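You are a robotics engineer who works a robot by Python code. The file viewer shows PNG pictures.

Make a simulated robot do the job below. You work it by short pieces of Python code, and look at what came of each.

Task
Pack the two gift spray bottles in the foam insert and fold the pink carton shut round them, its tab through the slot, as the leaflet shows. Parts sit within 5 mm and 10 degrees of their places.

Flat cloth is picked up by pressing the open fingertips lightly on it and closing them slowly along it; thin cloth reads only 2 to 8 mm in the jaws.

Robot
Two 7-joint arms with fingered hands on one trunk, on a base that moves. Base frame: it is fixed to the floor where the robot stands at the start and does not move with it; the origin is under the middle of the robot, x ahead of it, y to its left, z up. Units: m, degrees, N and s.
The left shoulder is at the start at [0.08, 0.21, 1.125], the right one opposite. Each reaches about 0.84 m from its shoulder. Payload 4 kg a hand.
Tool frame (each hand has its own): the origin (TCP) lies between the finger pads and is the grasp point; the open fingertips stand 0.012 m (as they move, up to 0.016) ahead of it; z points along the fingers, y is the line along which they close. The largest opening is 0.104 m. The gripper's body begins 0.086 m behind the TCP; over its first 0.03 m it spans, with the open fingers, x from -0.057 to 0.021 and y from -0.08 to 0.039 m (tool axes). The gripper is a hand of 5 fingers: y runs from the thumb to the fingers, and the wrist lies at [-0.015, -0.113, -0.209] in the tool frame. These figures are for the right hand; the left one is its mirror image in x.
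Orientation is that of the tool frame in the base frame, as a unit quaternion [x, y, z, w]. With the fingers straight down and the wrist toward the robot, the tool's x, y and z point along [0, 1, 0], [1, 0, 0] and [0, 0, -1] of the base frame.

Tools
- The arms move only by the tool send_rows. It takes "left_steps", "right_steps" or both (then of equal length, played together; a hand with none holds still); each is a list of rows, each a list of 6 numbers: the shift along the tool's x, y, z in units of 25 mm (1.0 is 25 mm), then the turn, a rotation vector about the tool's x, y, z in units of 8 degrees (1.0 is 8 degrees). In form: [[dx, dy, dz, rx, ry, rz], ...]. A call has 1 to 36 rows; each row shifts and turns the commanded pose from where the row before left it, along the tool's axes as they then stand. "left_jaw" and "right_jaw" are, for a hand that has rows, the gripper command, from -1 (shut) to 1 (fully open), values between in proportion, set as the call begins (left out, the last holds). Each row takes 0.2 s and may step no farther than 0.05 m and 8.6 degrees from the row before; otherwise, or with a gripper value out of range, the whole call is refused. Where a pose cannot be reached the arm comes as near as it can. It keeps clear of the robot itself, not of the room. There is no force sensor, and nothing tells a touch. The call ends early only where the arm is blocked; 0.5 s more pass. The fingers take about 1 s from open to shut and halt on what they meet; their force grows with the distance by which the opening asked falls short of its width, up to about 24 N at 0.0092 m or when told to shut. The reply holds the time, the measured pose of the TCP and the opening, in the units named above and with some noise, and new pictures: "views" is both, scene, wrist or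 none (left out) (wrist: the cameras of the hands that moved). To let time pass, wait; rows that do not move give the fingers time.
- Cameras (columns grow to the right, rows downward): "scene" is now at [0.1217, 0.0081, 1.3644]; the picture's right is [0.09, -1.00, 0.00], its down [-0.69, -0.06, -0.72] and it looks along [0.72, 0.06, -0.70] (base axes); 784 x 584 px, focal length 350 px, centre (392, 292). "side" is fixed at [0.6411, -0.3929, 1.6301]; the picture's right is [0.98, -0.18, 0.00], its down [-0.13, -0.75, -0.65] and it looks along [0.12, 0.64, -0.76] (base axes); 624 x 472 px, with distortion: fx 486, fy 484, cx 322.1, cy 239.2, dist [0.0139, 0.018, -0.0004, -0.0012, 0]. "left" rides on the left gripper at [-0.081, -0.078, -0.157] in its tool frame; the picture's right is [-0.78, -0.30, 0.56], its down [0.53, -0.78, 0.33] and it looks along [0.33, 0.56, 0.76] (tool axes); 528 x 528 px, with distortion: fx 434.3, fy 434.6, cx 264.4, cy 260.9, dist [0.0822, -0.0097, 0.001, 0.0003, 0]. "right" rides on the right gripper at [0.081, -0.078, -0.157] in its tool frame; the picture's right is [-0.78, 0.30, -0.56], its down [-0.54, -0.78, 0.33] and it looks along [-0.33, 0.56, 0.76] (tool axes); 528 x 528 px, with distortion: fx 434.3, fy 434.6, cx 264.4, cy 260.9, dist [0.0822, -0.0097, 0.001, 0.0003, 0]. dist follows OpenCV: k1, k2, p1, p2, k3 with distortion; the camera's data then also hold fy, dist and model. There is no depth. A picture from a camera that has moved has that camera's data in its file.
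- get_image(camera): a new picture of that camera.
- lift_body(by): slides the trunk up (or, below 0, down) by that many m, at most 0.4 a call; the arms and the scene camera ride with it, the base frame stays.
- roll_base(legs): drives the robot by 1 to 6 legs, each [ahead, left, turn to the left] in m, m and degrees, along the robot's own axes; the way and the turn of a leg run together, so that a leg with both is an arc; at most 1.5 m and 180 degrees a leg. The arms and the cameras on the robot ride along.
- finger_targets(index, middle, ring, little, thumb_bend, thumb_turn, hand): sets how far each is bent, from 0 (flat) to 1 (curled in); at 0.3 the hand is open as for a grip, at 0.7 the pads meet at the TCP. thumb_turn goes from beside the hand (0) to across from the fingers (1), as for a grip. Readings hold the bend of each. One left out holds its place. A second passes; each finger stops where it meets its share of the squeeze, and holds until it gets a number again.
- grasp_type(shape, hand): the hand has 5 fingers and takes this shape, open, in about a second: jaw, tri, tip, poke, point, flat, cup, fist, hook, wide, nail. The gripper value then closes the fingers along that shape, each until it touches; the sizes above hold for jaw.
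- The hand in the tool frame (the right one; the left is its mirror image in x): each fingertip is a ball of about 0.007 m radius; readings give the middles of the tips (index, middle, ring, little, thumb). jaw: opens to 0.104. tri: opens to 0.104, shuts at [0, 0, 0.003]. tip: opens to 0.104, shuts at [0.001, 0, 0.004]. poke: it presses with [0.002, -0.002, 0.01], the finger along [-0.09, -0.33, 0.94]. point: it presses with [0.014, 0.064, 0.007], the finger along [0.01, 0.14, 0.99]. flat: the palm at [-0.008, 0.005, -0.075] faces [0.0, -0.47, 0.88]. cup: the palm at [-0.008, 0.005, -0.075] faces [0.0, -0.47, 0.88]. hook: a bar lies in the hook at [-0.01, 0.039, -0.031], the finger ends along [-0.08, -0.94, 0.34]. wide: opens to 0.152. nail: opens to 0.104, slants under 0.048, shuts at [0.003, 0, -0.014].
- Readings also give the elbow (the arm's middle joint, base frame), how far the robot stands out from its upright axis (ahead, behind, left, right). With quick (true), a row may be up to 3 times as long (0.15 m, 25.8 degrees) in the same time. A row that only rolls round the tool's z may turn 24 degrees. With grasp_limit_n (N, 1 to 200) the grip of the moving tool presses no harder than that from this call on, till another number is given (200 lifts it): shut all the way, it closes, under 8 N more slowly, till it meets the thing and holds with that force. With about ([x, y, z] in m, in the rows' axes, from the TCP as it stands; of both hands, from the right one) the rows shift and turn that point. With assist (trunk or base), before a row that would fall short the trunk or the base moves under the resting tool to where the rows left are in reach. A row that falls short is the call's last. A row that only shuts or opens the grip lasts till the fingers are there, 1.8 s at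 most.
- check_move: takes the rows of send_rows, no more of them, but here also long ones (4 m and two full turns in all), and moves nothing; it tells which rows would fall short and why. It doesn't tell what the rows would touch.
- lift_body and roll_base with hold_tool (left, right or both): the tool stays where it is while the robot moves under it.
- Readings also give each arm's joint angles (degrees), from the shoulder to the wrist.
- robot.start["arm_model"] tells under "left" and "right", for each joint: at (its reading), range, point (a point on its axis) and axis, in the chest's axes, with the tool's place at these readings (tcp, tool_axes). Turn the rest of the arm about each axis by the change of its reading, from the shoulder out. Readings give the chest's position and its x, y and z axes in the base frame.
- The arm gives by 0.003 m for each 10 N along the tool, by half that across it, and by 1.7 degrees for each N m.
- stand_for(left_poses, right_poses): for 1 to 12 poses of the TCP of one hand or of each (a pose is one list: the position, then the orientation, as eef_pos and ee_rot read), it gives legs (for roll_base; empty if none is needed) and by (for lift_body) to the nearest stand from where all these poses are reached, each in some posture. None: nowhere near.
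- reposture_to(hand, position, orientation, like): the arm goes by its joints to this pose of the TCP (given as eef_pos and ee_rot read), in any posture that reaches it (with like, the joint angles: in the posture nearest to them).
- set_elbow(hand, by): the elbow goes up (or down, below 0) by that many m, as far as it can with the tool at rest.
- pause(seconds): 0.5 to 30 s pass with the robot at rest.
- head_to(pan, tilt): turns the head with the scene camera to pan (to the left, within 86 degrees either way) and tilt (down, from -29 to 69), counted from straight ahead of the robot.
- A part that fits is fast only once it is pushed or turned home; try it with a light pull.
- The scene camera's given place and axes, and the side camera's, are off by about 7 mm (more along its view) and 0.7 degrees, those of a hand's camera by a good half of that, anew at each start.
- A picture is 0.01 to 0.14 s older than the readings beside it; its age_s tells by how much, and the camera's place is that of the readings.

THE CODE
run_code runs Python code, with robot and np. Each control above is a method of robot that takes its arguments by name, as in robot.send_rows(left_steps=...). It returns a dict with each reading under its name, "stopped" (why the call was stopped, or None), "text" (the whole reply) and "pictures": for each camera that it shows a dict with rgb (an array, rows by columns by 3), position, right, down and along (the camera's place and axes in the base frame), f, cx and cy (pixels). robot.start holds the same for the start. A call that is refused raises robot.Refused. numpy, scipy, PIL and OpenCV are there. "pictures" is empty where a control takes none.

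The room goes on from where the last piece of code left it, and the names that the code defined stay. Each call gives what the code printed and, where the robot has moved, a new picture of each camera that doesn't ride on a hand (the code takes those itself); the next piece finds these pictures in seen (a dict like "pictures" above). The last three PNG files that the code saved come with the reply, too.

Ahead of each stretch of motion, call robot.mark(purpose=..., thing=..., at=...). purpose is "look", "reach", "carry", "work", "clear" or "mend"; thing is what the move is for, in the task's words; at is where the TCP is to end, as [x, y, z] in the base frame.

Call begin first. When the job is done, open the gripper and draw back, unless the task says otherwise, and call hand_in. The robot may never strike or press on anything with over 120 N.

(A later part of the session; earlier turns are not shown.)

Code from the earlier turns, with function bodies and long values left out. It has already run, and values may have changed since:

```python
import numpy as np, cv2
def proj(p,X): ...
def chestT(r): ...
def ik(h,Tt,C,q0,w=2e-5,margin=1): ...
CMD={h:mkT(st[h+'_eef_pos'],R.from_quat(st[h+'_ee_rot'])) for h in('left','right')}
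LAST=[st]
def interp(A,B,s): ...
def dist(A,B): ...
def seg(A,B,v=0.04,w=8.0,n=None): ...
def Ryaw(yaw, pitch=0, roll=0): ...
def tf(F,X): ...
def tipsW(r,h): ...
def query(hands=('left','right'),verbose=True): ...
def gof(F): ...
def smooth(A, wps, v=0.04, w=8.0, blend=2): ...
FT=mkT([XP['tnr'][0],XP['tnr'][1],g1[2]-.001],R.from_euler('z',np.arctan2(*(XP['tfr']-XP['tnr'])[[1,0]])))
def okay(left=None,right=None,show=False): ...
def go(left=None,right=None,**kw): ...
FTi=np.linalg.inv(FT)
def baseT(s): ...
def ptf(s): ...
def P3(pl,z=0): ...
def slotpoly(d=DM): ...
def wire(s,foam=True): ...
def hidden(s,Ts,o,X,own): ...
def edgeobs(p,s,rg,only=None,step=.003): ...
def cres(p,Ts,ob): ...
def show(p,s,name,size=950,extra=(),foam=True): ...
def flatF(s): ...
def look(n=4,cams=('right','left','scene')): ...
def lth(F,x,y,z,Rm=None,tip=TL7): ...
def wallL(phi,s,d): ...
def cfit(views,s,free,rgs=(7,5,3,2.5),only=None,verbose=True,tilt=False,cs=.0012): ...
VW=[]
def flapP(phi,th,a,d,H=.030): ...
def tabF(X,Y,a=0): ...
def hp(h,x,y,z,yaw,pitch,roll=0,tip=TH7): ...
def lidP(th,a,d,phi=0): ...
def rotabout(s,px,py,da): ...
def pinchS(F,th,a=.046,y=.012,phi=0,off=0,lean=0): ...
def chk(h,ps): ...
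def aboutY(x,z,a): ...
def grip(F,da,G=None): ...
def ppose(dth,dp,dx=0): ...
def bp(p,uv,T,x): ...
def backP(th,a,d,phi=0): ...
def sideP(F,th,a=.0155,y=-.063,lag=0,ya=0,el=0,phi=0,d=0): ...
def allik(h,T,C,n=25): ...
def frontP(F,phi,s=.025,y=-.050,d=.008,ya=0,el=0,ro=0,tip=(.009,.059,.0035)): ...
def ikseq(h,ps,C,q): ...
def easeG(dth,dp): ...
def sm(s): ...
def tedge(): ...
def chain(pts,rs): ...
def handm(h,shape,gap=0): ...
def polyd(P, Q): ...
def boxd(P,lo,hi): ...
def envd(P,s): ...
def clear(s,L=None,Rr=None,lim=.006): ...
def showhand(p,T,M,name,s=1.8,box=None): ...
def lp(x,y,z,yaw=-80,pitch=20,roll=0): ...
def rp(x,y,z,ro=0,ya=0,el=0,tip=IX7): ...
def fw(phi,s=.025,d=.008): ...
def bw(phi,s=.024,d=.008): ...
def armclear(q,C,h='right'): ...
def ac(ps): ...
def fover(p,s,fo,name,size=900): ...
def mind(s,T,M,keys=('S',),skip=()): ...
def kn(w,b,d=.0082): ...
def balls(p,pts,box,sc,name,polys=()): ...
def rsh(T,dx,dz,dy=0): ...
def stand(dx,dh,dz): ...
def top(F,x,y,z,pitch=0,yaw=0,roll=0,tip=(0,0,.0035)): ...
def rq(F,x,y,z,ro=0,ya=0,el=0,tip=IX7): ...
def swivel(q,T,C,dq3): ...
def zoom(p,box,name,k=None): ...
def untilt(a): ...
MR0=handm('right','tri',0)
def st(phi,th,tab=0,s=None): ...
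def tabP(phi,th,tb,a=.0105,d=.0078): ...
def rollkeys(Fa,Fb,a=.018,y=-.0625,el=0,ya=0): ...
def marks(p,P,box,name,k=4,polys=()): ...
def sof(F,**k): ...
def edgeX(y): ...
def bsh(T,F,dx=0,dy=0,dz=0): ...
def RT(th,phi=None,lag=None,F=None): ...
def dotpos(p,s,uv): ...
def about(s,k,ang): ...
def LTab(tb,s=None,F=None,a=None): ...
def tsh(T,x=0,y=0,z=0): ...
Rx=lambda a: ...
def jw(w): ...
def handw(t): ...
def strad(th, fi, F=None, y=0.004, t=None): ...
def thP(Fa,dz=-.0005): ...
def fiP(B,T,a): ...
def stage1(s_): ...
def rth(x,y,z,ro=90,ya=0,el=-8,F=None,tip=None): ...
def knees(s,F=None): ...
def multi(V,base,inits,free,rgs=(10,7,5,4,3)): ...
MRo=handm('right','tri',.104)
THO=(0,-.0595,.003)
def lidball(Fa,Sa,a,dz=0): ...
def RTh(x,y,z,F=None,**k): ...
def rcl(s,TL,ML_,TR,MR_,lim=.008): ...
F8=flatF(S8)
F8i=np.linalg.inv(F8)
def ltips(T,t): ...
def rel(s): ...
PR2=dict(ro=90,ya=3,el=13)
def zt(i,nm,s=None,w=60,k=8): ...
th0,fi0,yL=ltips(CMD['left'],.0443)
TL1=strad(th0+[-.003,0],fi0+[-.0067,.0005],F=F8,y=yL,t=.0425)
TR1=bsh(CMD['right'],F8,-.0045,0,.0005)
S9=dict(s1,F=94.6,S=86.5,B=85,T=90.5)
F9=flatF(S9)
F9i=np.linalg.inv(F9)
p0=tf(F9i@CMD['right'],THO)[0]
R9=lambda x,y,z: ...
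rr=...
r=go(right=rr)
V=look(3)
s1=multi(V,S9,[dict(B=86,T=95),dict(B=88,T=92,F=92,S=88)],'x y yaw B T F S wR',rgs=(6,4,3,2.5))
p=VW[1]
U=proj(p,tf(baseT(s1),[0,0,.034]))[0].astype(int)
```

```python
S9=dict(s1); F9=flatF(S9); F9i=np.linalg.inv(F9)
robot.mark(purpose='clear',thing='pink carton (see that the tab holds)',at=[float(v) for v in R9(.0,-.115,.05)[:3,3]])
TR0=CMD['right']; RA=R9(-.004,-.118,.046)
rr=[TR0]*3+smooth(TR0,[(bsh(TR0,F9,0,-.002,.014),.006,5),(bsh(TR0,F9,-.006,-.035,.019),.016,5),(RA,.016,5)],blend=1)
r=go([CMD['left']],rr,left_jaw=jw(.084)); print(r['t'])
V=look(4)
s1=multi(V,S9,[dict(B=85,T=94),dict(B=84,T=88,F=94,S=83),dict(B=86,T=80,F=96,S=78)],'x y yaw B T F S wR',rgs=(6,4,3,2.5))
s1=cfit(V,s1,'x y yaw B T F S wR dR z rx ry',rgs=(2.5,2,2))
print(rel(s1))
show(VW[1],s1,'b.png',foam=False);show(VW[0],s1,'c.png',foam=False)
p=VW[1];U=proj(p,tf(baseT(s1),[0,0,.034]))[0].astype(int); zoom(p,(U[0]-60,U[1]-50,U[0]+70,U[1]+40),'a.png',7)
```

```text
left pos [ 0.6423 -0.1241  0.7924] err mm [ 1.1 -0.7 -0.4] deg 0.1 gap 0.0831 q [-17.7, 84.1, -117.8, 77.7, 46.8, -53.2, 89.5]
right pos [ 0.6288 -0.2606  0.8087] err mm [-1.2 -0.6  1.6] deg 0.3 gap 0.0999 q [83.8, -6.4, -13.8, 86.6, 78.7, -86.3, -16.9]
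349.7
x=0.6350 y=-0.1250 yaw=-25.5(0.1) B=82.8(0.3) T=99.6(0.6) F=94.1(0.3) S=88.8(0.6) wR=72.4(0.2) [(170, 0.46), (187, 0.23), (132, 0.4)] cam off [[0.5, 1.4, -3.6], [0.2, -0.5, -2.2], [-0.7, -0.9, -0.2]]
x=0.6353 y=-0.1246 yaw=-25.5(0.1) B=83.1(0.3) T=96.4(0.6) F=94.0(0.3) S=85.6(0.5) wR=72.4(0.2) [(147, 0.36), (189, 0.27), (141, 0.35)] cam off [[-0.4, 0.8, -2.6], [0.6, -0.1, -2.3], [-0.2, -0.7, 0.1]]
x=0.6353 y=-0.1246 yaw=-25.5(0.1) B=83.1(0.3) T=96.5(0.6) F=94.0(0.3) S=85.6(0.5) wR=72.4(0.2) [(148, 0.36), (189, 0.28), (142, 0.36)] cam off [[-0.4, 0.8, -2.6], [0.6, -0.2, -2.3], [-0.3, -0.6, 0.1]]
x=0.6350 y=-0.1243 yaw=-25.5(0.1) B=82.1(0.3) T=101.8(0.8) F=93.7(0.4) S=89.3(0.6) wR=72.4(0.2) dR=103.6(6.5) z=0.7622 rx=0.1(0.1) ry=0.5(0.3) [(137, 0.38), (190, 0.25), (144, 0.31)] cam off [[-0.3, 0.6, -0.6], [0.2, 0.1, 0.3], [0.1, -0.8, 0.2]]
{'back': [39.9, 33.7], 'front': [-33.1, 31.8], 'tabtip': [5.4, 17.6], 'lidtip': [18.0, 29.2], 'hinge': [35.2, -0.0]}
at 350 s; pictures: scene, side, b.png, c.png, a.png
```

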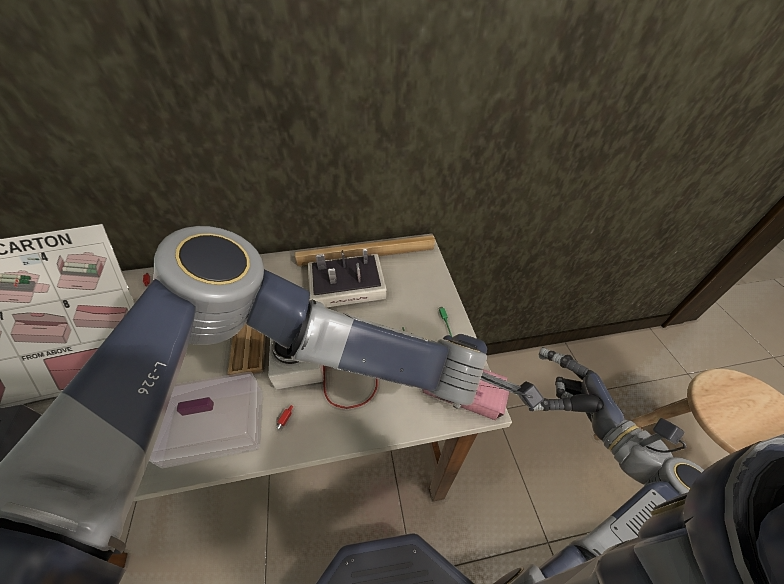

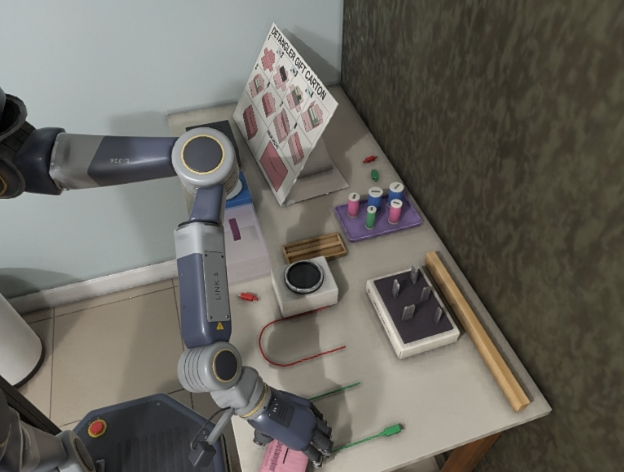

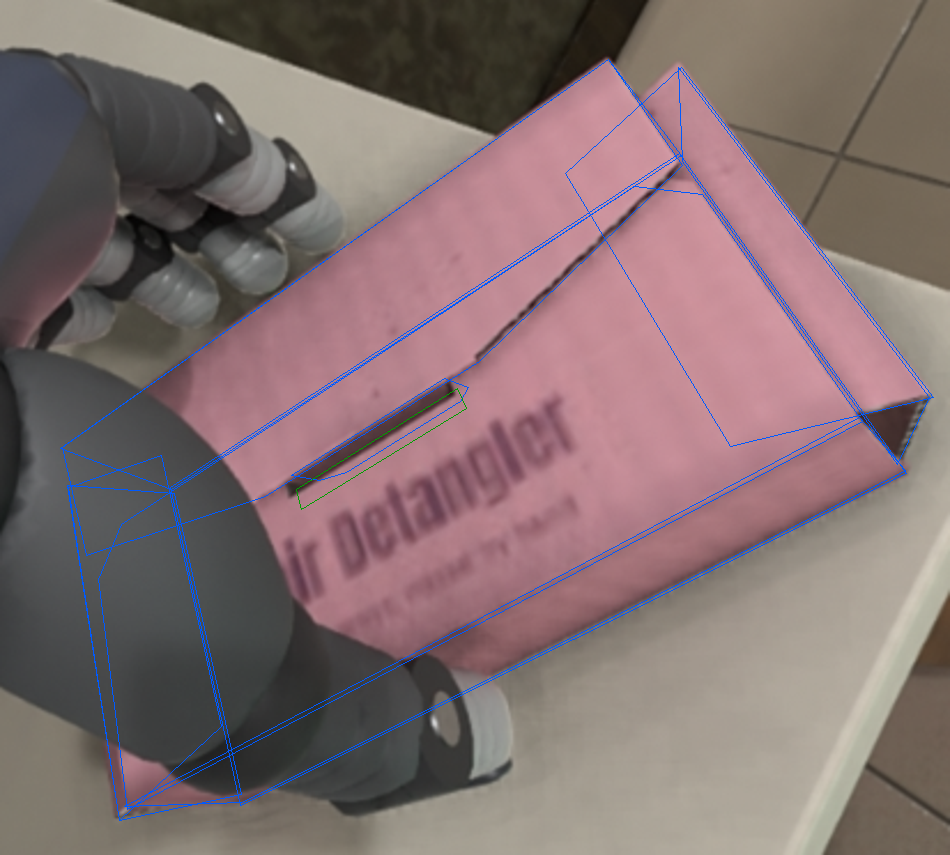

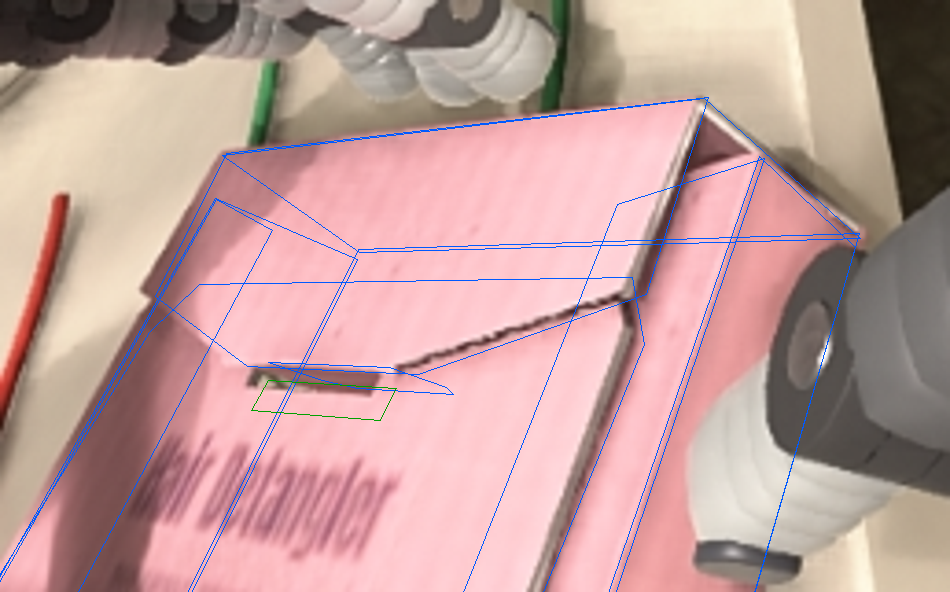

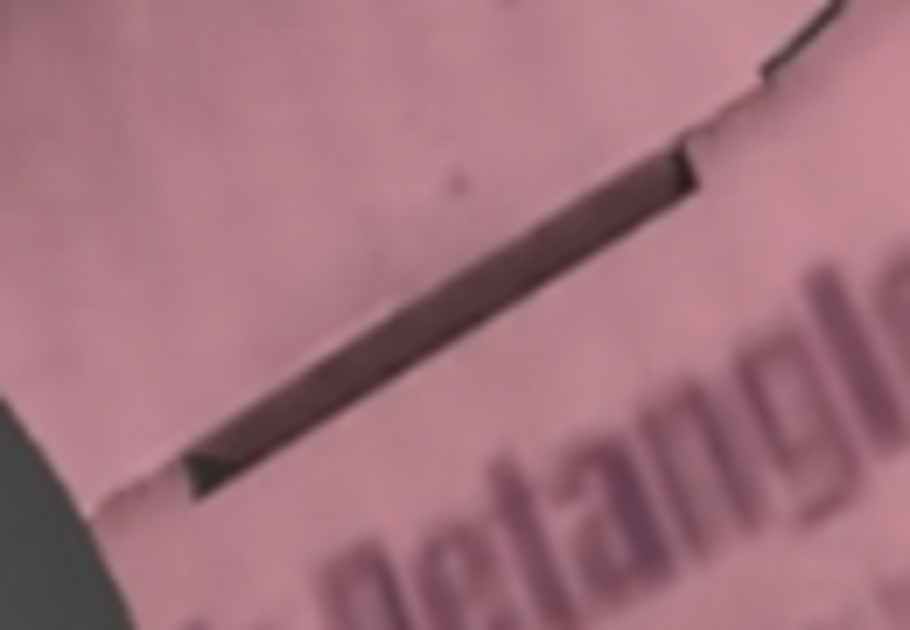

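```python
S10=dict(s1,B=83,T=96.5,F=94,S=85.6,z=.7604,rx=0,ry=0,x=.6352,y=-.1246,dR=105,wL=81,dL=102); F10=flatF(S10); F10i=np.linalg.inv(F10)
for k,v in list(globals().items()):
    if isinstance(v,np.ndarray) and v.shape==(4,4) and abs(v[2,3]-.76)<.004 and v[2,2]>.99:
        print(k,gof(v)[:2].round(4),round(np.degrees(gof(v)[3]),1),(FTi@v)[:2,3].round(3))
```

```text
FC [0.7234 0.0297] 13.4 [0.184 0.209]
FT [ 0.5701 -0.2024] 7.9 [0. 0.]
FA [0.573  0.0002] 7.9 [0.031 0.2  ]
FG [0.5817 0.0016] 7.9 [0.039 0.2  ]
Ffoam [ 0.9246 -0.0788] 5.5 [0.368 0.074]
FR [0.5713 0.0012] 8.0 [0.029 0.201]
FL [0.5739 0.0019] 7.9 [0.032 0.202]
FRr [0.5729 0.0008] 7.7 [0.031 0.201]
Ffo [0.571  0.0001] 6.3 [0.029 0.2  ]
FS [ 0.5607 -0.0011] 8.0 [0.018 0.201]
FC_ [ 0.5663 -0.0018] 8.8 [0.024 0.199]
F1 [ 0.6436 -0.1186] -9.7 [0.084 0.073]
Fm [ 0.5942 -0.1132] 7.9 [0.036 0.085]
F2 [ 0.6157 -0.1375] 7.9 [0.054 0.058]
Fx [ 0.6339 -0.105 ] 33.1 [0.076 0.088]
F3 [ 0.6261 -0.125 ] -18.1 [0.066 0.069]
F [ 0.6285 -0.1135] -27.1 [0.07 0.08]
Fc [ 0.6366 -0.1163] -8.6 [0.078 0.076]
Bt [ 0.6278 -0.1151] -17.4 [0.069 0.079]
Fn [ 0.628  -0.1143] -17.0 [0.069 0.079]
Fi [ 0.6261 -0.125 ] -18.1 [0.066 0.069]
F4 [ 0.6242 -0.1234] -16.4 [0.064 0.071]
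F5 [ 0.6392 -0.1332] -11.4 [0.078 0.059]
Fb [ 0.6205 -0.1288] -18.1 [0.06  0.066]
Fq [ 0.6378 -0.1269] -26.0 [0.077 0.066]
F6 [ 0.6418 -0.1264] -27.9 [0.081 0.065]
F7 [ 0.6401 -0.1278] -27.2 [0.079 0.064]
F8 [ 0.6353 -0.1253] -26.1 [0.075 0.067]
F9 [ 0.6344 -0.1243] -25.9 [0.074 0.069]
F10 [ 0.6352 -0.1246] -25.5 [0.075 0.068]
at 350 s; pictures: none, as the robot has not moved
```

```python
Qy=query()
for h in Qy: CMD[h]=Qy[h][0]
FE=tabF(.165,.178,-3); SE=sof(FE); SE=dict(S10,x=SE['x'],y=SE['y'],yaw=SE['yaw'],wR=98,wL=98,dR=84,dL=84,F=92,S=88,B=85,T=95)
C1=chestT(LAST[0]); qL=np.array(LAST[0]['left_joint angles']); qR=np.array(LAST[0]['right_joint angles'])
relL=F10i@CMD['left']; pc=seg(CMD['left'],FE@relL,n=12); Q,w=ikseq('left',pc,C1,qL); print(w,Q[-1].round(0),chk('left',pc)); qE=Q[-1]
def parts(s,T,M,skip):
    m=(9,'')
    for k,v in M.items():
        D=envd(tf(T,v[:,:3]),s)
        for e,d in D.items():
            dd=d-v[:,3]
            if k==skip and e in('wL','wR','dL','dR','foam','base'): dd=dd[:-3]
            if dd.min()<m[0]: m=(dd.min(),k+'-'+e)
    return round(m[0]*1000,1),m[1]
for nm,M,tip,skip in(('thumb open',handm('left','jaw',.104),(0,-.0595,.0032),'thumb'),('index shut',handm('left','jaw',0),(-.007,.0075,.0035),'index')):
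    res=[]
    for yaw in(0,-20,-40,-60,-80):
      for pitch in(0,12,24,36):
        for roll in(0,-15,-30):
            T=top(FE,0,.0757,.0225,pitch,yaw,roll,tip=tip); c=parts(SE,T,M,skip)
            if c[0]<0: continue
            pp=seg(FE@relL,T,n=8); Q,w=ikseq('left',pp,C1,qE)
            if w<.5: res.append((dist(FE@relL,T)[1].round(0),yaw,pitch,roll,c,Q[-1].round(0).astype(int).tolist(),int(np.abs(Q[:,5]).min())))
    print(nm)
    for x in sorted(res)[:9]: print(x)
for el in(30,38,46):
  for ya in(0,10):
    T=rq(FE,0,-.0757,.0225,90,ya,el,tip=(.009,.0075,.0035)); pp=seg(CMD['right'],T,n=10); print(el,ya,parts(SE,T,MR0,'index'),ac(pp),chk('right',pp)[:25])
```

```text
left true cmd - my cmd mm [ 0.6 -0.1 -0.1] deg [-0.02 -0.08 -0.05] rms 0.25
right true cmd - my cmd mm [ 0.1 -0.1  0.5] deg [-0.02  0.03 -0.02] rms 0.24
0.0002636398185753932 [  -5.   84. -118.   79.   48.  -64.  105.] every row is in reach
thumb open
(np.float64(40.0), -20, 24, -30, (np.float64(0.3), 'thumb-S'), [37, 63, -116, 87, -22, -24, 128], 24)
(np.float64(46.0), -20, 36, -30, (np.float64(0.7), 'thumb-S'), [34, 66, -127, 90, -44, -44, 155], 43)
(np.float64(50.0), -40, 24, -30, (np.float64(0.7), 'thumb-S'), [35, 65, -113, 77, 0, 4, 100], 3)
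(np.float64(51.0), -40, 36, -15, (np.float64(0.3), 'thumb-S'), [41, 57, -113, 87, -52, -14, 128], 14)
(np.float64(54.0), -40, 36, -30, (np.float64(0.6), 'wrist-clear'), [47, 46, -102, 80, -33, 4, 110], 4)
(np.float64(64.0), -60, 24, -30, (np.float64(0.6), 'thumb-S'), [22, 76, -126, 62, 20, 31, 90], 3)
(np.float64(66.0), -60, 36, -15, (np.float64(0.8), 'thumb-S'), [39, 57, -105, 75, -20, 18, 90], 3)
(np.float64(69.0), -60, 36, 0, (np.float64(0.2), 'thumb-S'), [42, 54, -105, 83, -42, 8, 94], 8)
(np.float64(81.0), -80, 24, -30, (np.float64(0.1), 'thumb-S'), [7, 79, -141, 42, 28, 59, 90], 8)
index shut
30 0 (np.float64(-9.2), 'ring-table') (np.float64(0.142), array([ 59.,   9., -38.,  79.,  72., -71., -15.]), array([ 0.323, -0.2  ,  0.869])) every row is in reach
30 10 (np.float64(-9.2), 'ring-table') (np.float64(0.147), array([ 63.,  -0., -38.,  87.,  65., -65., -12.]), array([ 0.296, -0.159,  0.868])) every row is in reach
38 0 (np.float64(0.7), 'ring-table') (np.float64(0.142), array([ 58.,   8., -39.,  85.,  63., -70., -12.]), array([ 0.321, -0.196,  0.868])) every row is in reach
38 10 (np.float64(0.7), 'ring-table') (np.float64(0.148), array([ 62.,  -1., -39.,  92.,  55., -64.,  -7.]), array([ 0.294, -0.158,  0.868])) every row is in reach
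46 0 (np.float64(2.0), 'index-S') (np.float64(0.143), array([ 57.,   7., -40.,  90.,  53., -69.,  -8.]), array([ 0.319, -0.194,  0.868])) every row is in reach
46 10 (np.float64(2.3), 'index-S') (np.float64(0.147), array([ 60.,  -1., -41.,  97.,  45., -64.,  -3.]), array([ 0.293, -0.159,  0.868])) every row is in reach
at 350 s; pictures: scene, side
```

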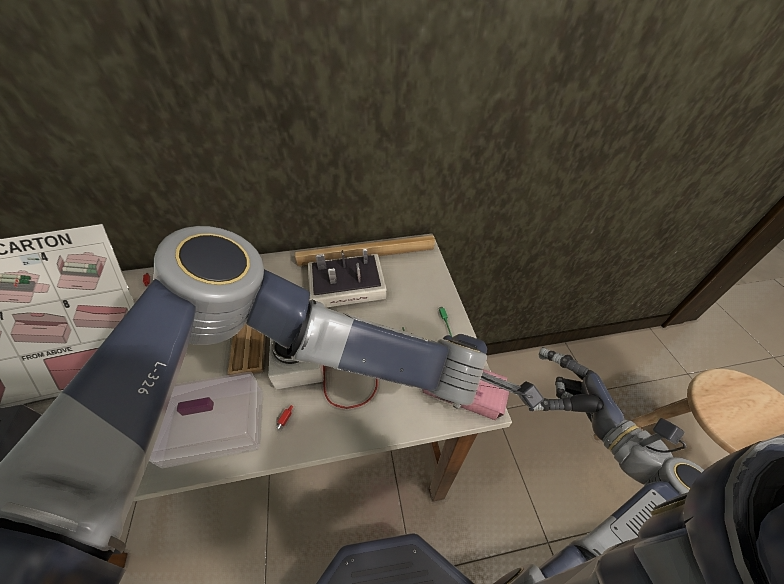

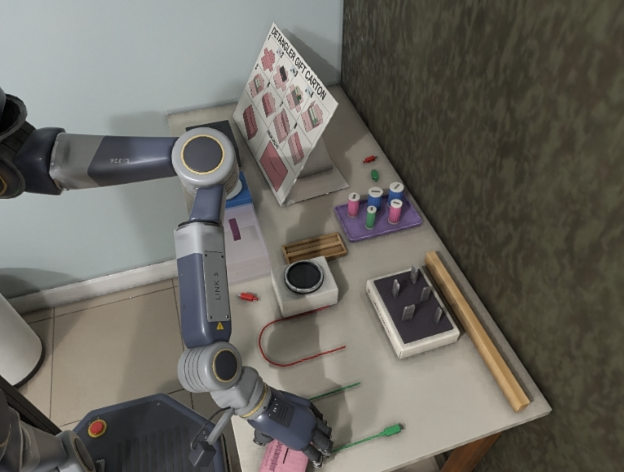

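```python
MLt=handm('left','tri',0); MLt3=handm('left','tri',.03)
for place in((.165,.178,-3),(.150,.172,-14),(.12,.13,-14)):
    FE=tabF(*place); g=sof(FE); SE=dict(SE,x=g['x'],y=g['y'],yaw=g['yaw'],wR=97,wL=97)
    pc=seg(CMD['left'],FE@relL,n=12); Q,w=ikseq('left',pc,C1,qL); qE=Q[-1]; print(place,qE.round(0))
    res=[]
    for nm,M,tip,skip in(('tri0 ix',MLt,(-.009,.0075,.0035),'index'),('tri3 ix',MLt3,(-.009,.0225,.0035),'index'),('jaw3 ix',handm('left','jaw',.03),(-.007,.0225,.0035),'index')):
      for yaw in(10,-10,-30,-50):
        for pitch in(-10,5,20,35):
          for roll in(-10,-22,-34,-44):
            T=top(FE,0,.0764,.021,pitch,yaw,roll,tip=tip); c=parts(SE,T,M,skip)
            if c[0]<.8: continue
            pp=seg(FE@relL,T,n=6); Q,w=ikseq('left',pp,C1,qE)
            if w<.5 and np.abs(Q[:,5]).min()>12: res.append((float(dist(FE@relL,T)[1].round(0)),nm,yaw,pitch,roll,float(c[0]),c[1],Q[-1].round(0).astype(int).tolist()))
    for x in sorted(res)[:8]: print('  ',x)
```

```text
(0.165, 0.178, -3) [  -5.   84. -118.   79.   48.  -64.  105.]
(0.15, 0.172, -14) [  -3.   85. -120.   83.   45.  -58.   99.]
   (25.0, 'tri0 ix', 10, -10, -22, 1.1, 'index-S', [24, 82, -121, 91, 46, -34, 99])
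   (25.0, 'tri0 ix', 10, 5, -22, 0.8, 'index-S', [26, 74, -123, 98, 11, -48, 124])
   (25.0, 'tri3 ix', 10, -10, -22, 1.0, 'ring-white', [26, 82, -121, 94, 43, -36, 102])
(0.12, 0.13, -14) [ -11.   84. -118.   80.   46.  -62.  102.]
   (25.0, 'tri0 ix', 10, -10, -22, 1.1, 'index-S', [18, 80, -119, 93, 41, -41, 108])
   (25.0, 'tri0 ix', 10, 5, -22, 0.8, 'index-S', [17, 74, -123, 99, 12, -56, 131])
   (25.0, 'tri3 ix', 10, -10, -22, 1.1, 'index-S', [19, 79, -120, 96, 38, -43, 110])
   (35.0, 'tri0 ix', -10, 5, -34, 1.7, 'index-S', [32, 69, -122, 91, 12, -18, 109])
   (35.0, 'tri3 ix', -10, 5, -34, 1.8, 'index-S', [35, 68, -123, 94, 8, -19, 111])
   (36.0, 'tri0 ix', 10, -10, -34, 2.5, 'index-S', [27, 74, -120, 93, 31, -28, 111])
   (36.0, 'tri0 ix', 10, 5, -34, 2.3, 'index-S', [28, 66, -123, 98, -3, -45, 135])
   (36.0, 'tri3 ix', 10, -10, -34, 2.5, 'index-S', [29, 73, -121, 96, 28, -30, 113])
at 350 s; pictures: none, as the robot has not moved
```

```python
IXL=(-.009,.0075,.0035); IXR=(.009,.0075,.0035)
for place in((.175,.163,-14),(.165,.167,-14),(.16,.16,-14),(.17,.165,-20),(.15,.15,-14)):
    FE=tabF(*place); g=sof(FE); SE=dict(SE,x=g['x'],y=g['y'],yaw=g['yaw'])
    pc=seg(CMD['left'],FE@relL,n=12); Q,w=ikseq('left',pc,C1,qL); qE=Q[-1]
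    for o in((-8,10,-25),(0,10,-25),(0,18,-25)):
        T=top(FE,0,.0764,.021,*o,tip=IXL); T2=top(FE,0,.089,.021,*o,tip=IXL); Q,w=ikseq('left',seg(FE@relL,T2,n=6),C1,qE)
        print(place,'%.0f mm'%(np.hypot(place[0]-.184,place[1]-.209)*1000),o,parts(SE,T,MLt,'index'),'white %.0f'%(mind(SE,T2,MLt,keys=('white','clear','plug'))*1000),Q[-1].round(0).astype(int).tolist())
    T=rq(FE,0,-.0764,.021,90,5,46,tip=IXR); print('   R',parts(SE,T,MR0,'index'),ac(seg(CMD['right'],T,n=10))[:2])
```

```text
(0.175, 0.163, -14) 47 mm (-8, 10, -25) (np.float64(1.4), 'index-S') white -5 [26, 80, -121, 87, 46, -29, 97]
(0.175, 0.163, -14) 47 mm (0, 10, -25) (np.float64(1.3), 'index-S') white -6 [28, 75, -120, 91, 23, -36, 112]
(0.175, 0.163, -14) 47 mm (0, 18, -25) (np.float64(1.5), 'index-S') white -9 [26, 74, -119, 93, 20, -45, 122]
   R (np.float64(1.9), 'mid-table') (np.float64(0.159), array([ 63.,  -6., -40., 100.,  41., -62.,  -2.]))
(0.165, 0.167, -14) 46 mm (-8, 10, -25) (np.float64(1.4), 'palm-white') white -9 [27, 80, -121, 89, 44, -30, 100]
(0.165, 0.167, -14) 46 mm (0, 10, -25) (np.float64(1.2), 'ring-white') white -10 [30, 75, -120, 93, 22, -37, 114]
(0.165, 0.167, -14) 46 mm (0, 18, -25) (np.float64(-1.5), 'ring-white') white -11 [27, 74, -120, 95, 18, -47, 123]
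   R (np.float64(1.9), 'mid-table') (np.float64(0.163), array([ 64.,  -8., -39., 101.,  41., -63.,  -4.]))
(0.16, 0.16, -14) 55 mm (-8, 10, -25) (np.float64(1.4), 'index-S') white -3 [26, 80, -121, 90, 42, -31, 101]
(0.16, 0.16, -14) 55 mm (0, 10, -25) (np.float64(1.3), 'index-S') white -3 [29, 75, -120, 94, 21, -39, 115]
(0.16, 0.16, -14) 55 mm (0, 18, -25) (np.float64(1.5), 'index-S') white -6 [26, 74, -120, 95, 18, -48, 124]
   R (np.float64(1.9), 'mid-table') (np.float64(0.163), array([ 65.,  -9., -38., 102.,  42., -64.,  -5.]))
(0.17, 0.165, -20) 46 mm (-8, 10, -25) (np.float64(1.4), 'index-S') white -1 [24, 83, -124, 83, 58, -22, 84]
(0.17, 0.165, -20) 46 mm (0, 10, -25) (np.float64(1.3), 'index-S') white -2 [29, 76, -120, 88, 29, -29, 102]
(0.17, 0.165, -20) 46 mm (0, 18, -25) (np.float64(1.5), 'index-S') white -6 [28, 74, -118, 91, 23, -39, 112]
   R (np.float64(1.9), 'mid-table') (np.float64(0.164), array([ 67., -14., -40., 104.,  36., -59.,  -2.]))
(0.15, 0.15, -14) 68 mm (-8, 10, -25) (np.float64(1.4), 'index-S') white 5 [25, 79, -121, 91, 40, -33, 104]
(0.15, 0.15, -14) 68 mm (0, 10, -25) (np.float64(1.3), 'index-S') white 5 [27, 75, -121, 95, 19, -41, 118]
(0.15, 0.15, -14) 68 mm (0, 18, -25) (np.float64(1.5), 'index-S') white 3 [24, 74, -121, 96, 17, -50, 127]
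   R (np.float64(1.9), 'mid-table') (np.float64(0.163), array([ 66., -10., -35., 102.,  43., -67.,  -8.]))
at 350 s; pictures: none, as the robot has not moved
```

```python
import inspect
V=look(4)
from PIL import Image
sd=robot.get_image(camera='side')['pictures']['side']
Image.fromarray(V[2]['rgb'].astype(np.uint8)).resize((1176,876)).save('a_scene.png')
Image.fromarray(np.hstack([V[0]['rgb'],V[1]['rgb']]).astype(np.uint8)).save('a_hands.png')
Image.fromarray(sd['rgb']).resize((1248,944)).save('a_side.png')
print(LAST[0]['text'])
```

```text
t: 349.7
left_eef_pos: [0.6423, -0.1241, 0.7924]
left_ee_rot: [0.849, 0.528, -0.001, -0.001]
left_finger_gap: 0.0831
left_shape: wide
left_bend: [0.38, 0.37, 0.38, 0.38, 0.39, 0.98]
left_fingertips: [[-0.0069, 0.049, 0.0045], [0.0109, 0.0484, 0.0039], [0.0277, 0.0487, 0.0002], [0.0427, 0.05, -0.0146], [-0.0004, -0.0502, 0.0036]]
left_joint angles: [-17.7, 84.1, -117.8, 77.7, 46.8, -53.2, 89.5]
left_elbow: [0.5743, 0.2051, 1.1439]
right_eef_pos: [0.6288, -0.2606, 0.8087]
right_ee_rot: [0.674, 0.396, 0.537, -0.318]
right_finger_gap: 0.0999
right_shape: tri
right_bend: [0.31, 0.3, 0.95, 0.96, 0.2, 0.97]
right_fingertips: [[0.0086, 0.0571, 0.0031], [-0.0082, 0.0581, 0.004], [-0.0235, -0.0068, -0.0564], [-0.0354, -0.0081, -0.062], [0.0, -0.0598, 0.0013]]
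right_joint angles: [83.8, -6.4, -13.8, 86.6, 78.7, -86.3, -16.9]
right_elbow: [0.3012, -0.1181, 0.8709]
left joints allow a turn about the tool's z of: [30.0, -100.0]
right joints allow a turn about the tool's z of: [190.0, -90.0]
trunk travel left (down, up): [-0.542, 0.298]
robot x, y, heading: [0.2169, 0.0327, 5.5]
stands out: [0.485, 0.27, 0.29, 0.487]
chest position: [0.2195, 0.0338, 1.1678]
chest axes: [[0.9958, 0.0916, -0.0019], [-0.0916, 0.9958, 0.0012], [0.002, -0.001, 1.0]]
head pan, tilt: [-7.9, 47.9]
at 350 s; pictures: a_scene.png, a_hands.png, a_side.png
```

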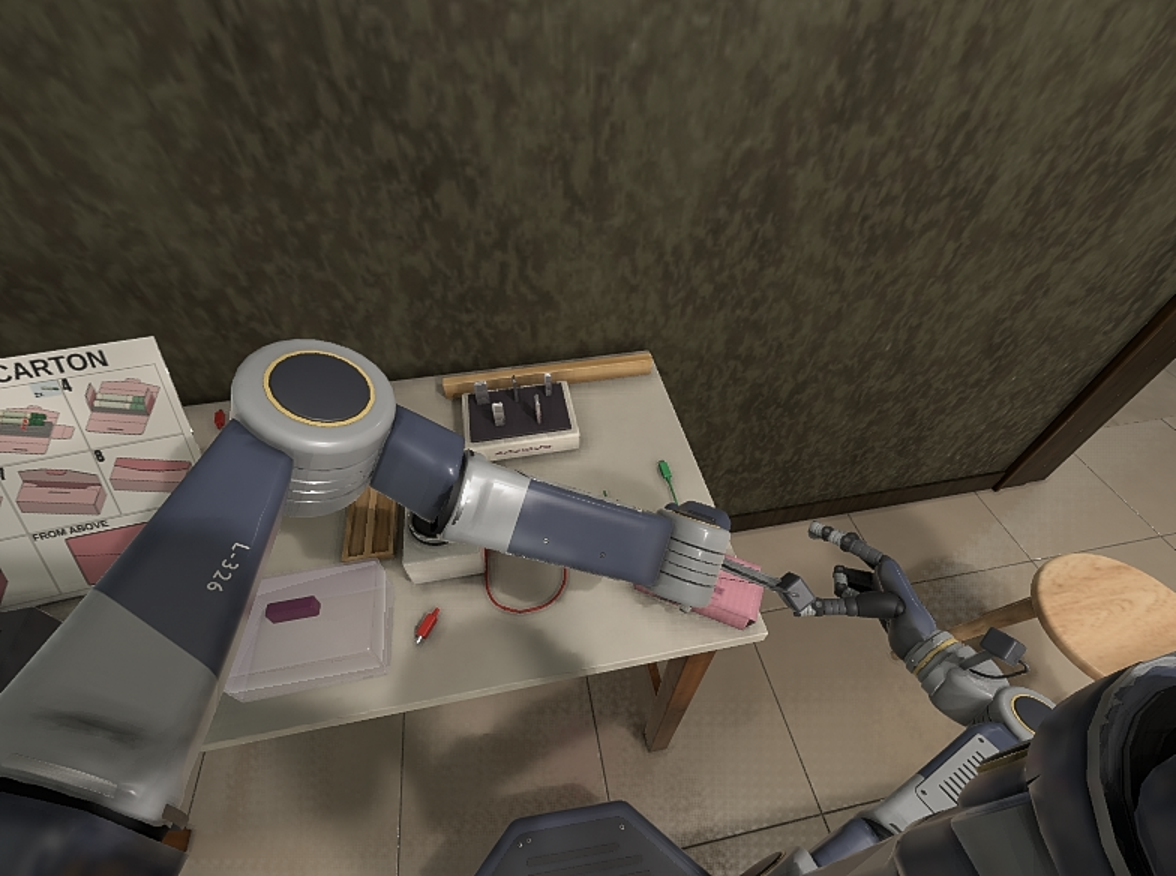

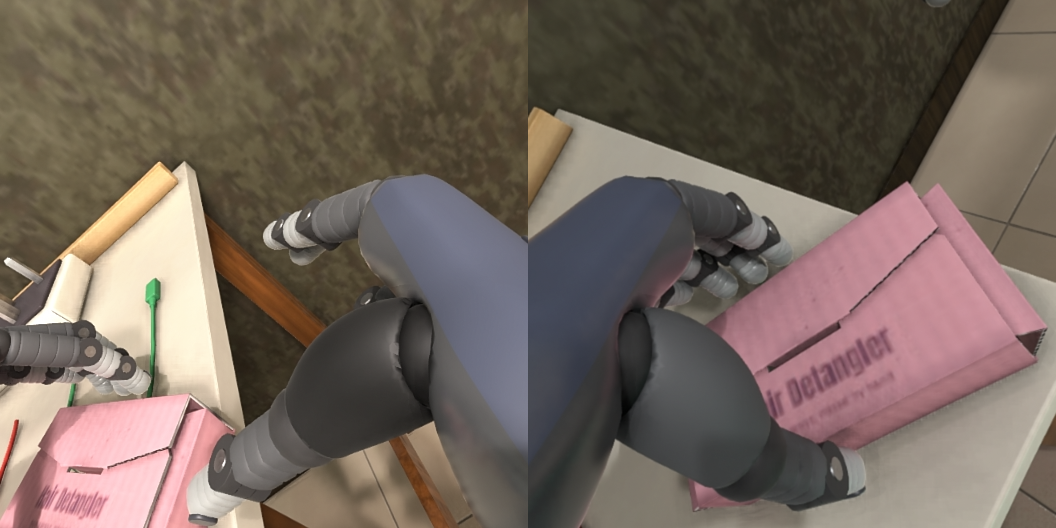

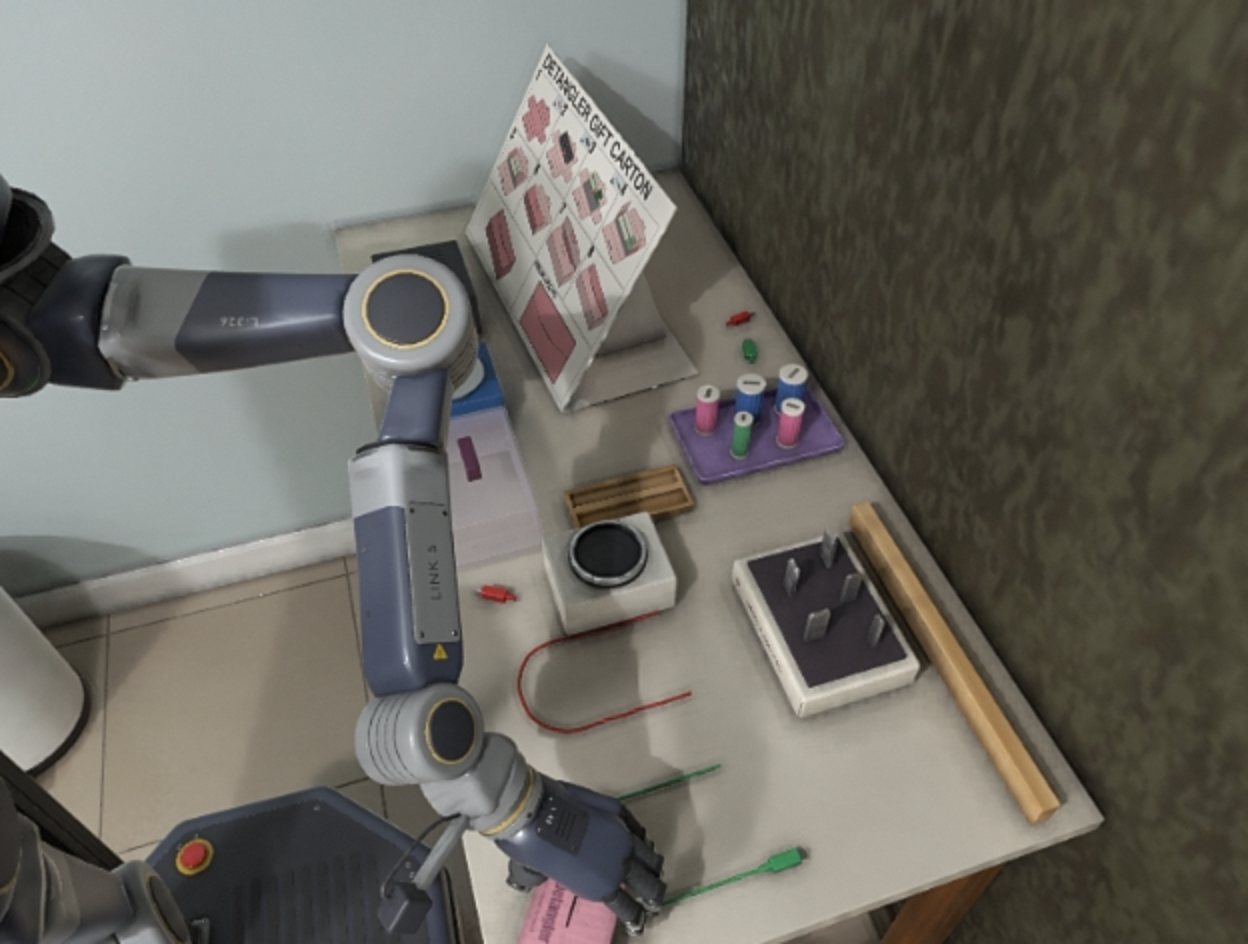

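```python
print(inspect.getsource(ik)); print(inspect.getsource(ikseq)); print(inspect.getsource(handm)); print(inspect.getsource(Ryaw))
print(IXL,IXR,relL.round(4))
for k,v in MLt.items(): print(k,(v[[0,len(v)//2,-1]]*1000).round(0).tolist())
for k,v in MR0.items(): print(k,(v[[0,len(v)//2,-1]]*1000).round(0).tolist())
SQ=dict(wR=95,dR=85,wL=95,dL=85,F=91,S=89,B=88,T=92,tab=90)
def worst(s,T,M,keys):
    m=(9,'')
    for k,v in M.items():
        D=envd(tf(T,v[:,:3]),s)
        for e in keys:
            d=(D[e]-v[:,3]).min()
            if d<m[0]: m=(d,k+'-'+e)
    return round(m[0]*1000,1),m[1]
for c in[(.13,.135,-14),(.15,.15,-14),(.16,.168,-10)]:
    FE=tabF(*c); s=sof(FE,**SQ)
    T=top(FE,0,.0764,.022,-8,10,-25,tip=IXL); T1=top(FE,0,.089,.022,-8,10,-25,tip=IXL)
    Tr=rq(FE,0,-.0764,.023,90,5,46,tip=IXR)
    print(c,parts(s,T,MLt,'index'),worst(s,T1,MLt,('white','clear','plug')),parts(s,Tr,MR0,'index'),ac([Tr]))
```

```text
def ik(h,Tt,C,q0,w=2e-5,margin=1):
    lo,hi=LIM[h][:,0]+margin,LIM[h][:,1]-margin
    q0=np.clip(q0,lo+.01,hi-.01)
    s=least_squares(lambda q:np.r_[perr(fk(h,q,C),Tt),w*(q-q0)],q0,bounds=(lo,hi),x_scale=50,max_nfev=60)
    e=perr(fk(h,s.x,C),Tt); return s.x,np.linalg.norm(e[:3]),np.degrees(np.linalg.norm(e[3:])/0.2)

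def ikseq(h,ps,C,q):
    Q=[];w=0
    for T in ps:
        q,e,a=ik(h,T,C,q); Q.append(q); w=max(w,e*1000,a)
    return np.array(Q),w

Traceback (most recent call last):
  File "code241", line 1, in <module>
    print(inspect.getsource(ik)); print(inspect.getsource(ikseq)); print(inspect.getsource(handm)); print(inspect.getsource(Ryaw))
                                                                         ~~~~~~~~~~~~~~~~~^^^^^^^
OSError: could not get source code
at 350 s; pictures: none, as the robot has not moved
```

```python
print(IXL,IXR,relL.round(4))
for k,v in MLt.items(): print(k,(v[[0,len(v)//2,-1]]*1000).round(0).tolist())
for k,v in MR0.items(): print(k,(v[[0,len(v)//2,-1]]*1000).round(0).tolist())
SQ=dict(wR=95,dR=85,wL=95,dL=85,F=91,S=89,B=88,T=92,tab=90)
def worst(s,T,M,keys):
    m=(9,'')
    for k,v in M.items():
        D=envd(tf(T,v[:,:3]),s)
        for e in keys:
            d=(D[e]-v[:,3]).min()
            if d<m[0]: m=(d,k+'-'+e)
    return round(m[0]*1000,1),m[1]
for c in[(.13,.135,-14),(.15,.15,-14),(.16,.168,-10)]:
    FE=tabF(*c); s=sof(FE,**SQ)
    T=top(FE,0,.0764,.022,-8,10,-25,tip=IXL); T1=top(FE,0,.089,.022,-8,10,-25,tip=IXL)
    Tr=rq(FE,0,-.0764,.023,90,5,46,tip=IXR)
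    print(c,parts(s,T,MLt,'index'),worst(s,T1,MLt,('white','clear','plug')),parts(s,Tr,MR0,'index'),ac([Tr]))
print((np.linalg.inv(FE)@T).round(3)); print((np.linalg.inv(FE)@Tr).round(3))
```

```text
(-0.009, 0.0075, 0.0035) (0.009, 0.0075, 0.0035) [[ 0.0106  0.9999 -0.0009  0.0055]
 [ 0.9999 -0.0106 -0.0014  0.0039]
 [-0.0014 -0.0009 -1.      0.0323]
 [ 0.      0.      0.      1.    ]]
index [[-10.0, 29.0, -78.0, 10.0], [-10.0, 23.0, -37.0, 9.0], [-9.0, 8.0, 4.0, 7.0]]
mid [[10.0, 29.0, -78.0, 10.0], [10.0, 23.0, -37.0, 9.0], [10.0, 8.0, 4.0, 7.0]]
thumb [[-6.0, -27.0, -90.0, 12.0], [-2.0, -28.0, -42.0, 11.0], [-0.0, -8.0, 3.0, 7.0]]
ring [[28.0, 28.0, -86.0, 10.0], [46.0, 28.0, -93.0, 10.0], [37.0, -5.0, -58.0, 7.0]]
palm [[-8.0, 24.0, -88.0, 14.0], [20.0, -12.0, -106.0, 17.0], [32.0, -42.0, -118.0, 22.0]]
wrist [[15.0, -58.0, -136.0, 34.0], [15.0, -85.0, -172.0, 36.0], [15.0, -113.0, -209.0, 45.0]]
cam [[-15.0, -80.0, -165.0, 8.0], [-51.0, -83.0, -167.0, 9.0], [-88.0, -86.0, -168.0, 24.0]]
index [[10.0, 29.0, -78.0, 10.0], [10.0, 23.0, -37.0, 9.0], [9.0, 8.0, 4.0, 7.0]]
mid [[-10.0, 29.0, -78.0, 10.0], [-10.0, 23.0, -37.0, 9.0], [-10.0, 8.0, 4.0, 7.0]]
thumb [[6.0, -27.0, -90.0, 12.0], [2.0, -28.0, -42.0, 11.0], [0.0, -8.0, 3.0, 7.0]]
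ring [[-28.0, 28.0, -86.0, 10.0], [-46.0, 28.0, -93.0, 10.0], [-37.0, -5.0, -58.0, 7.0]]
palm [[8.0, 24.0, -88.0, 14.0], [-20.0, -12.0, -106.0, 17.0], [-32.0, -42.0, -118.0, 22.0]]
wrist [[-15.0, -58.0, -136.0, 34.0], [-15.0, -85.0, -172.0, 36.0], [-15.0, -113.0, -209.0, 45.0]]
cam [[15.0, -80.0, -165.0, 8.0], [51.0, -83.0, -167.0, 9.0], [88.0, -86.0, -168.0, 24.0]]
Traceback (most recent call last):
  File "code242", line 14, in <module>
    FE=tabF(*c); s=sof(FE,**SQ)
                   ~~~^^^^^^^^^
TypeError: sof() got multiple values for argument 'F'
at 350 s; pictures: none, as the robot has not moved
```

```python
def sQ(F,d=SQ): return dict(sof(F),**d)
for c in[(.13,.135,-14),(.15,.15,-14),(.16,.168,-10)]:
    FE=tabF(*c); s=sQ(FE)
    T=top(FE,0,.0764,.022,-8,10,-25,tip=IXL); T1=top(FE,0,.089,.022,-8,10,-25,tip=IXL)
    Tr=rq(FE,0,-.0764,.023,90,5,46,tip=IXR)
    print(c,parts(s,T,MLt,'index'),worst(s,T1,MLt,('white','clear','plug')),parts(s,Tr,MR0,'index'),ac([Tr]))
print((np.linalg.inv(FE)@T).round(3)); print((np.linalg.inv(FE)@Tr).round(3))
print(FT.round(4))
```

```text
(0.13, 0.135, -14) (np.float64(1.0), 'index-S') (np.float64(17.7), 'palm-white') (np.float64(2.5), 'index-S') (np.float64(0.184), array([ 68., -12., -31., 104.,  45., -71., -12.]), array([ 0.271, -0.105,  0.877]))
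(0.15, 0.15, -14) (np.float64(1.0), 'index-S') (np.float64(5.8), 'palm-white') (np.float64(2.5), 'index-S') (np.float64(0.174), array([ 66., -10., -36., 103.,  43., -67.,  -8.]), array([ 0.273, -0.116,  0.875]))
(0.16, 0.168, -10) (np.float64(-1.7), 'ring-white') (np.float64(-12.2), 'ring-white') (np.float64(2.5), 'index-S') (np.float64(0.157), array([ 62.,  -5., -38., 100.,  44., -66.,  -5.]), array([ 0.283, -0.14 ,  0.87 ]))
[[-0.157  0.985 -0.064 -0.009]
 [ 0.893  0.114 -0.436  0.085]
 [-0.423 -0.126 -0.897  0.022]
 [ 0.     0.     0.     1.   ]]
[[ 0.063  0.996  0.061 -0.008]
 [ 0.717 -0.087  0.692 -0.085]
 [ 0.695 -0.    -0.719  0.019]
 [ 0.     0.     0.     1.   ]]
[[ 0.9906 -0.1366  0.      0.5701]
 [ 0.1366  0.9906  0.     -0.2024]
 [ 0.      0.      1.      0.7594]
 [ 0.      0.      0.      1.    ]]
at 350 s; pictures: none, as the robot has not moved
```

```python
FE=tabF(.13,.135,-14); FEi=np.linalg.inv(FE)
A=CMD['left']; Bp=FE@relL
u=np.linspace(0,1,9)[1:]; u=(1-np.cos(np.pi*u))/2*0.6+u*0.4
ps=[A]*4+[interp(A,Bp,x) for x in u]
Q,w=ikseq('left',ps,chestT(LAST[0]),np.array(LAST[0]['left_joint angles'])); print(Q[-1].round(0),w,dist(A,Bp))
print(okay(ps,None))
robot.mark(purpose='carry',thing='pink carton',at=[float(x) for x in Bp[:3,3]])
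r=go(ps,None,left_jaw=jw(.068),grasp_limit_n=3.5)
V=look(4)
g=gof(FE)
S11=multi(V,dict(S10,x=g[0],y=g[1],yaw=np.degrees(g[3])),[{},dict(F=90,S=90,B=88,T=92),dict(F=92,S=88,B=86,T=94,yaw=np.degrees(g[3])-2)],'x y yaw wR wL dR dL F S B T')
show(VW[0],S11,'b0.png',foam=False); show(VW[1],S11,'b1.png',foam=False)
Image.fromarray(np.hstack([V[0]['rgb'],V[1]['rgb']]).astype(np.uint8)).save('b2.png')
print(g[:2],np.degrees(g[3]))
```

```text
[ -10.   84. -118.   80.   46.  -61.  101.] 0.00027195514564448686 (np.float64(0.08795456784208026), np.float64(19.32156597016435))
True
left pos [ 0.6862 -0.0467  0.7926] err mm [-0.1  0.9 -0.1] deg 0.2 gap 0.0675 q [-9.7, 84.1, -118.0, 80.1, 46.4, -61.5, 100.4]
right pos [ 0.629  -0.261   0.8087] err mm [-1.1 -0.9  1.1] deg 0.3 gap 0.0999 q [87.5, -6.4, -17.1, 86.6, 78.2, -86.8, -16.9]
x=0.6824 y=-0.0508 yaw=-6.3(0.1) wR=72.6(0.2) wL=79.2(1.1) dR=91.9(1.3) dL=70.3(2.5) F=94.4(0.3) S=84.2(0.6) B=83.1(0.4) T=98.1(0.7) [(204, 0.4), (176, 0.16), (143, 0.32)] cam off [[-0.2, 1.5, -2.6], [0.2, -1.6, -1.2], [-0.1, 0.2, 0.1]]
x=0.6824 y=-0.0508 yaw=-6.3(0.1) wR=72.6(0.2) wL=79.1(1.1) dR=96.1(1.5) dL=96.6(11.2) F=94.4(0.3) S=84.2(0.6) B=83.1(0.4) T=98.1(0.7) [(204, 0.41), (175, 0.16), (144, 0.31)] cam off [[-0.2, 1.5, -2.6], [0.3, -1.6, -1.2], [-0.1, 0.2, 0.0]]
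x=0.6824 y=-0.0508 yaw=-6.3(0.1) wR=72.6(0.2) wL=79.1(1.1) dR=96.1(1.5) dL=81.1(10.4) F=94.4(0.3) S=84.2(0.6) B=83.1(0.4) T=98.1(0.7) [(204, 0.41), (176, 0.16), (143, 0.32)] cam off [[-0.2, 1.5, -2.6], [0.3, -1.6, -1.2], [-0.1, 0.2, 0.0]]
[ 0.6805 -0.0509] -6.148649402051211
at 353 s; pictures: scene, side, b0.png, b1.png, b2.png
```

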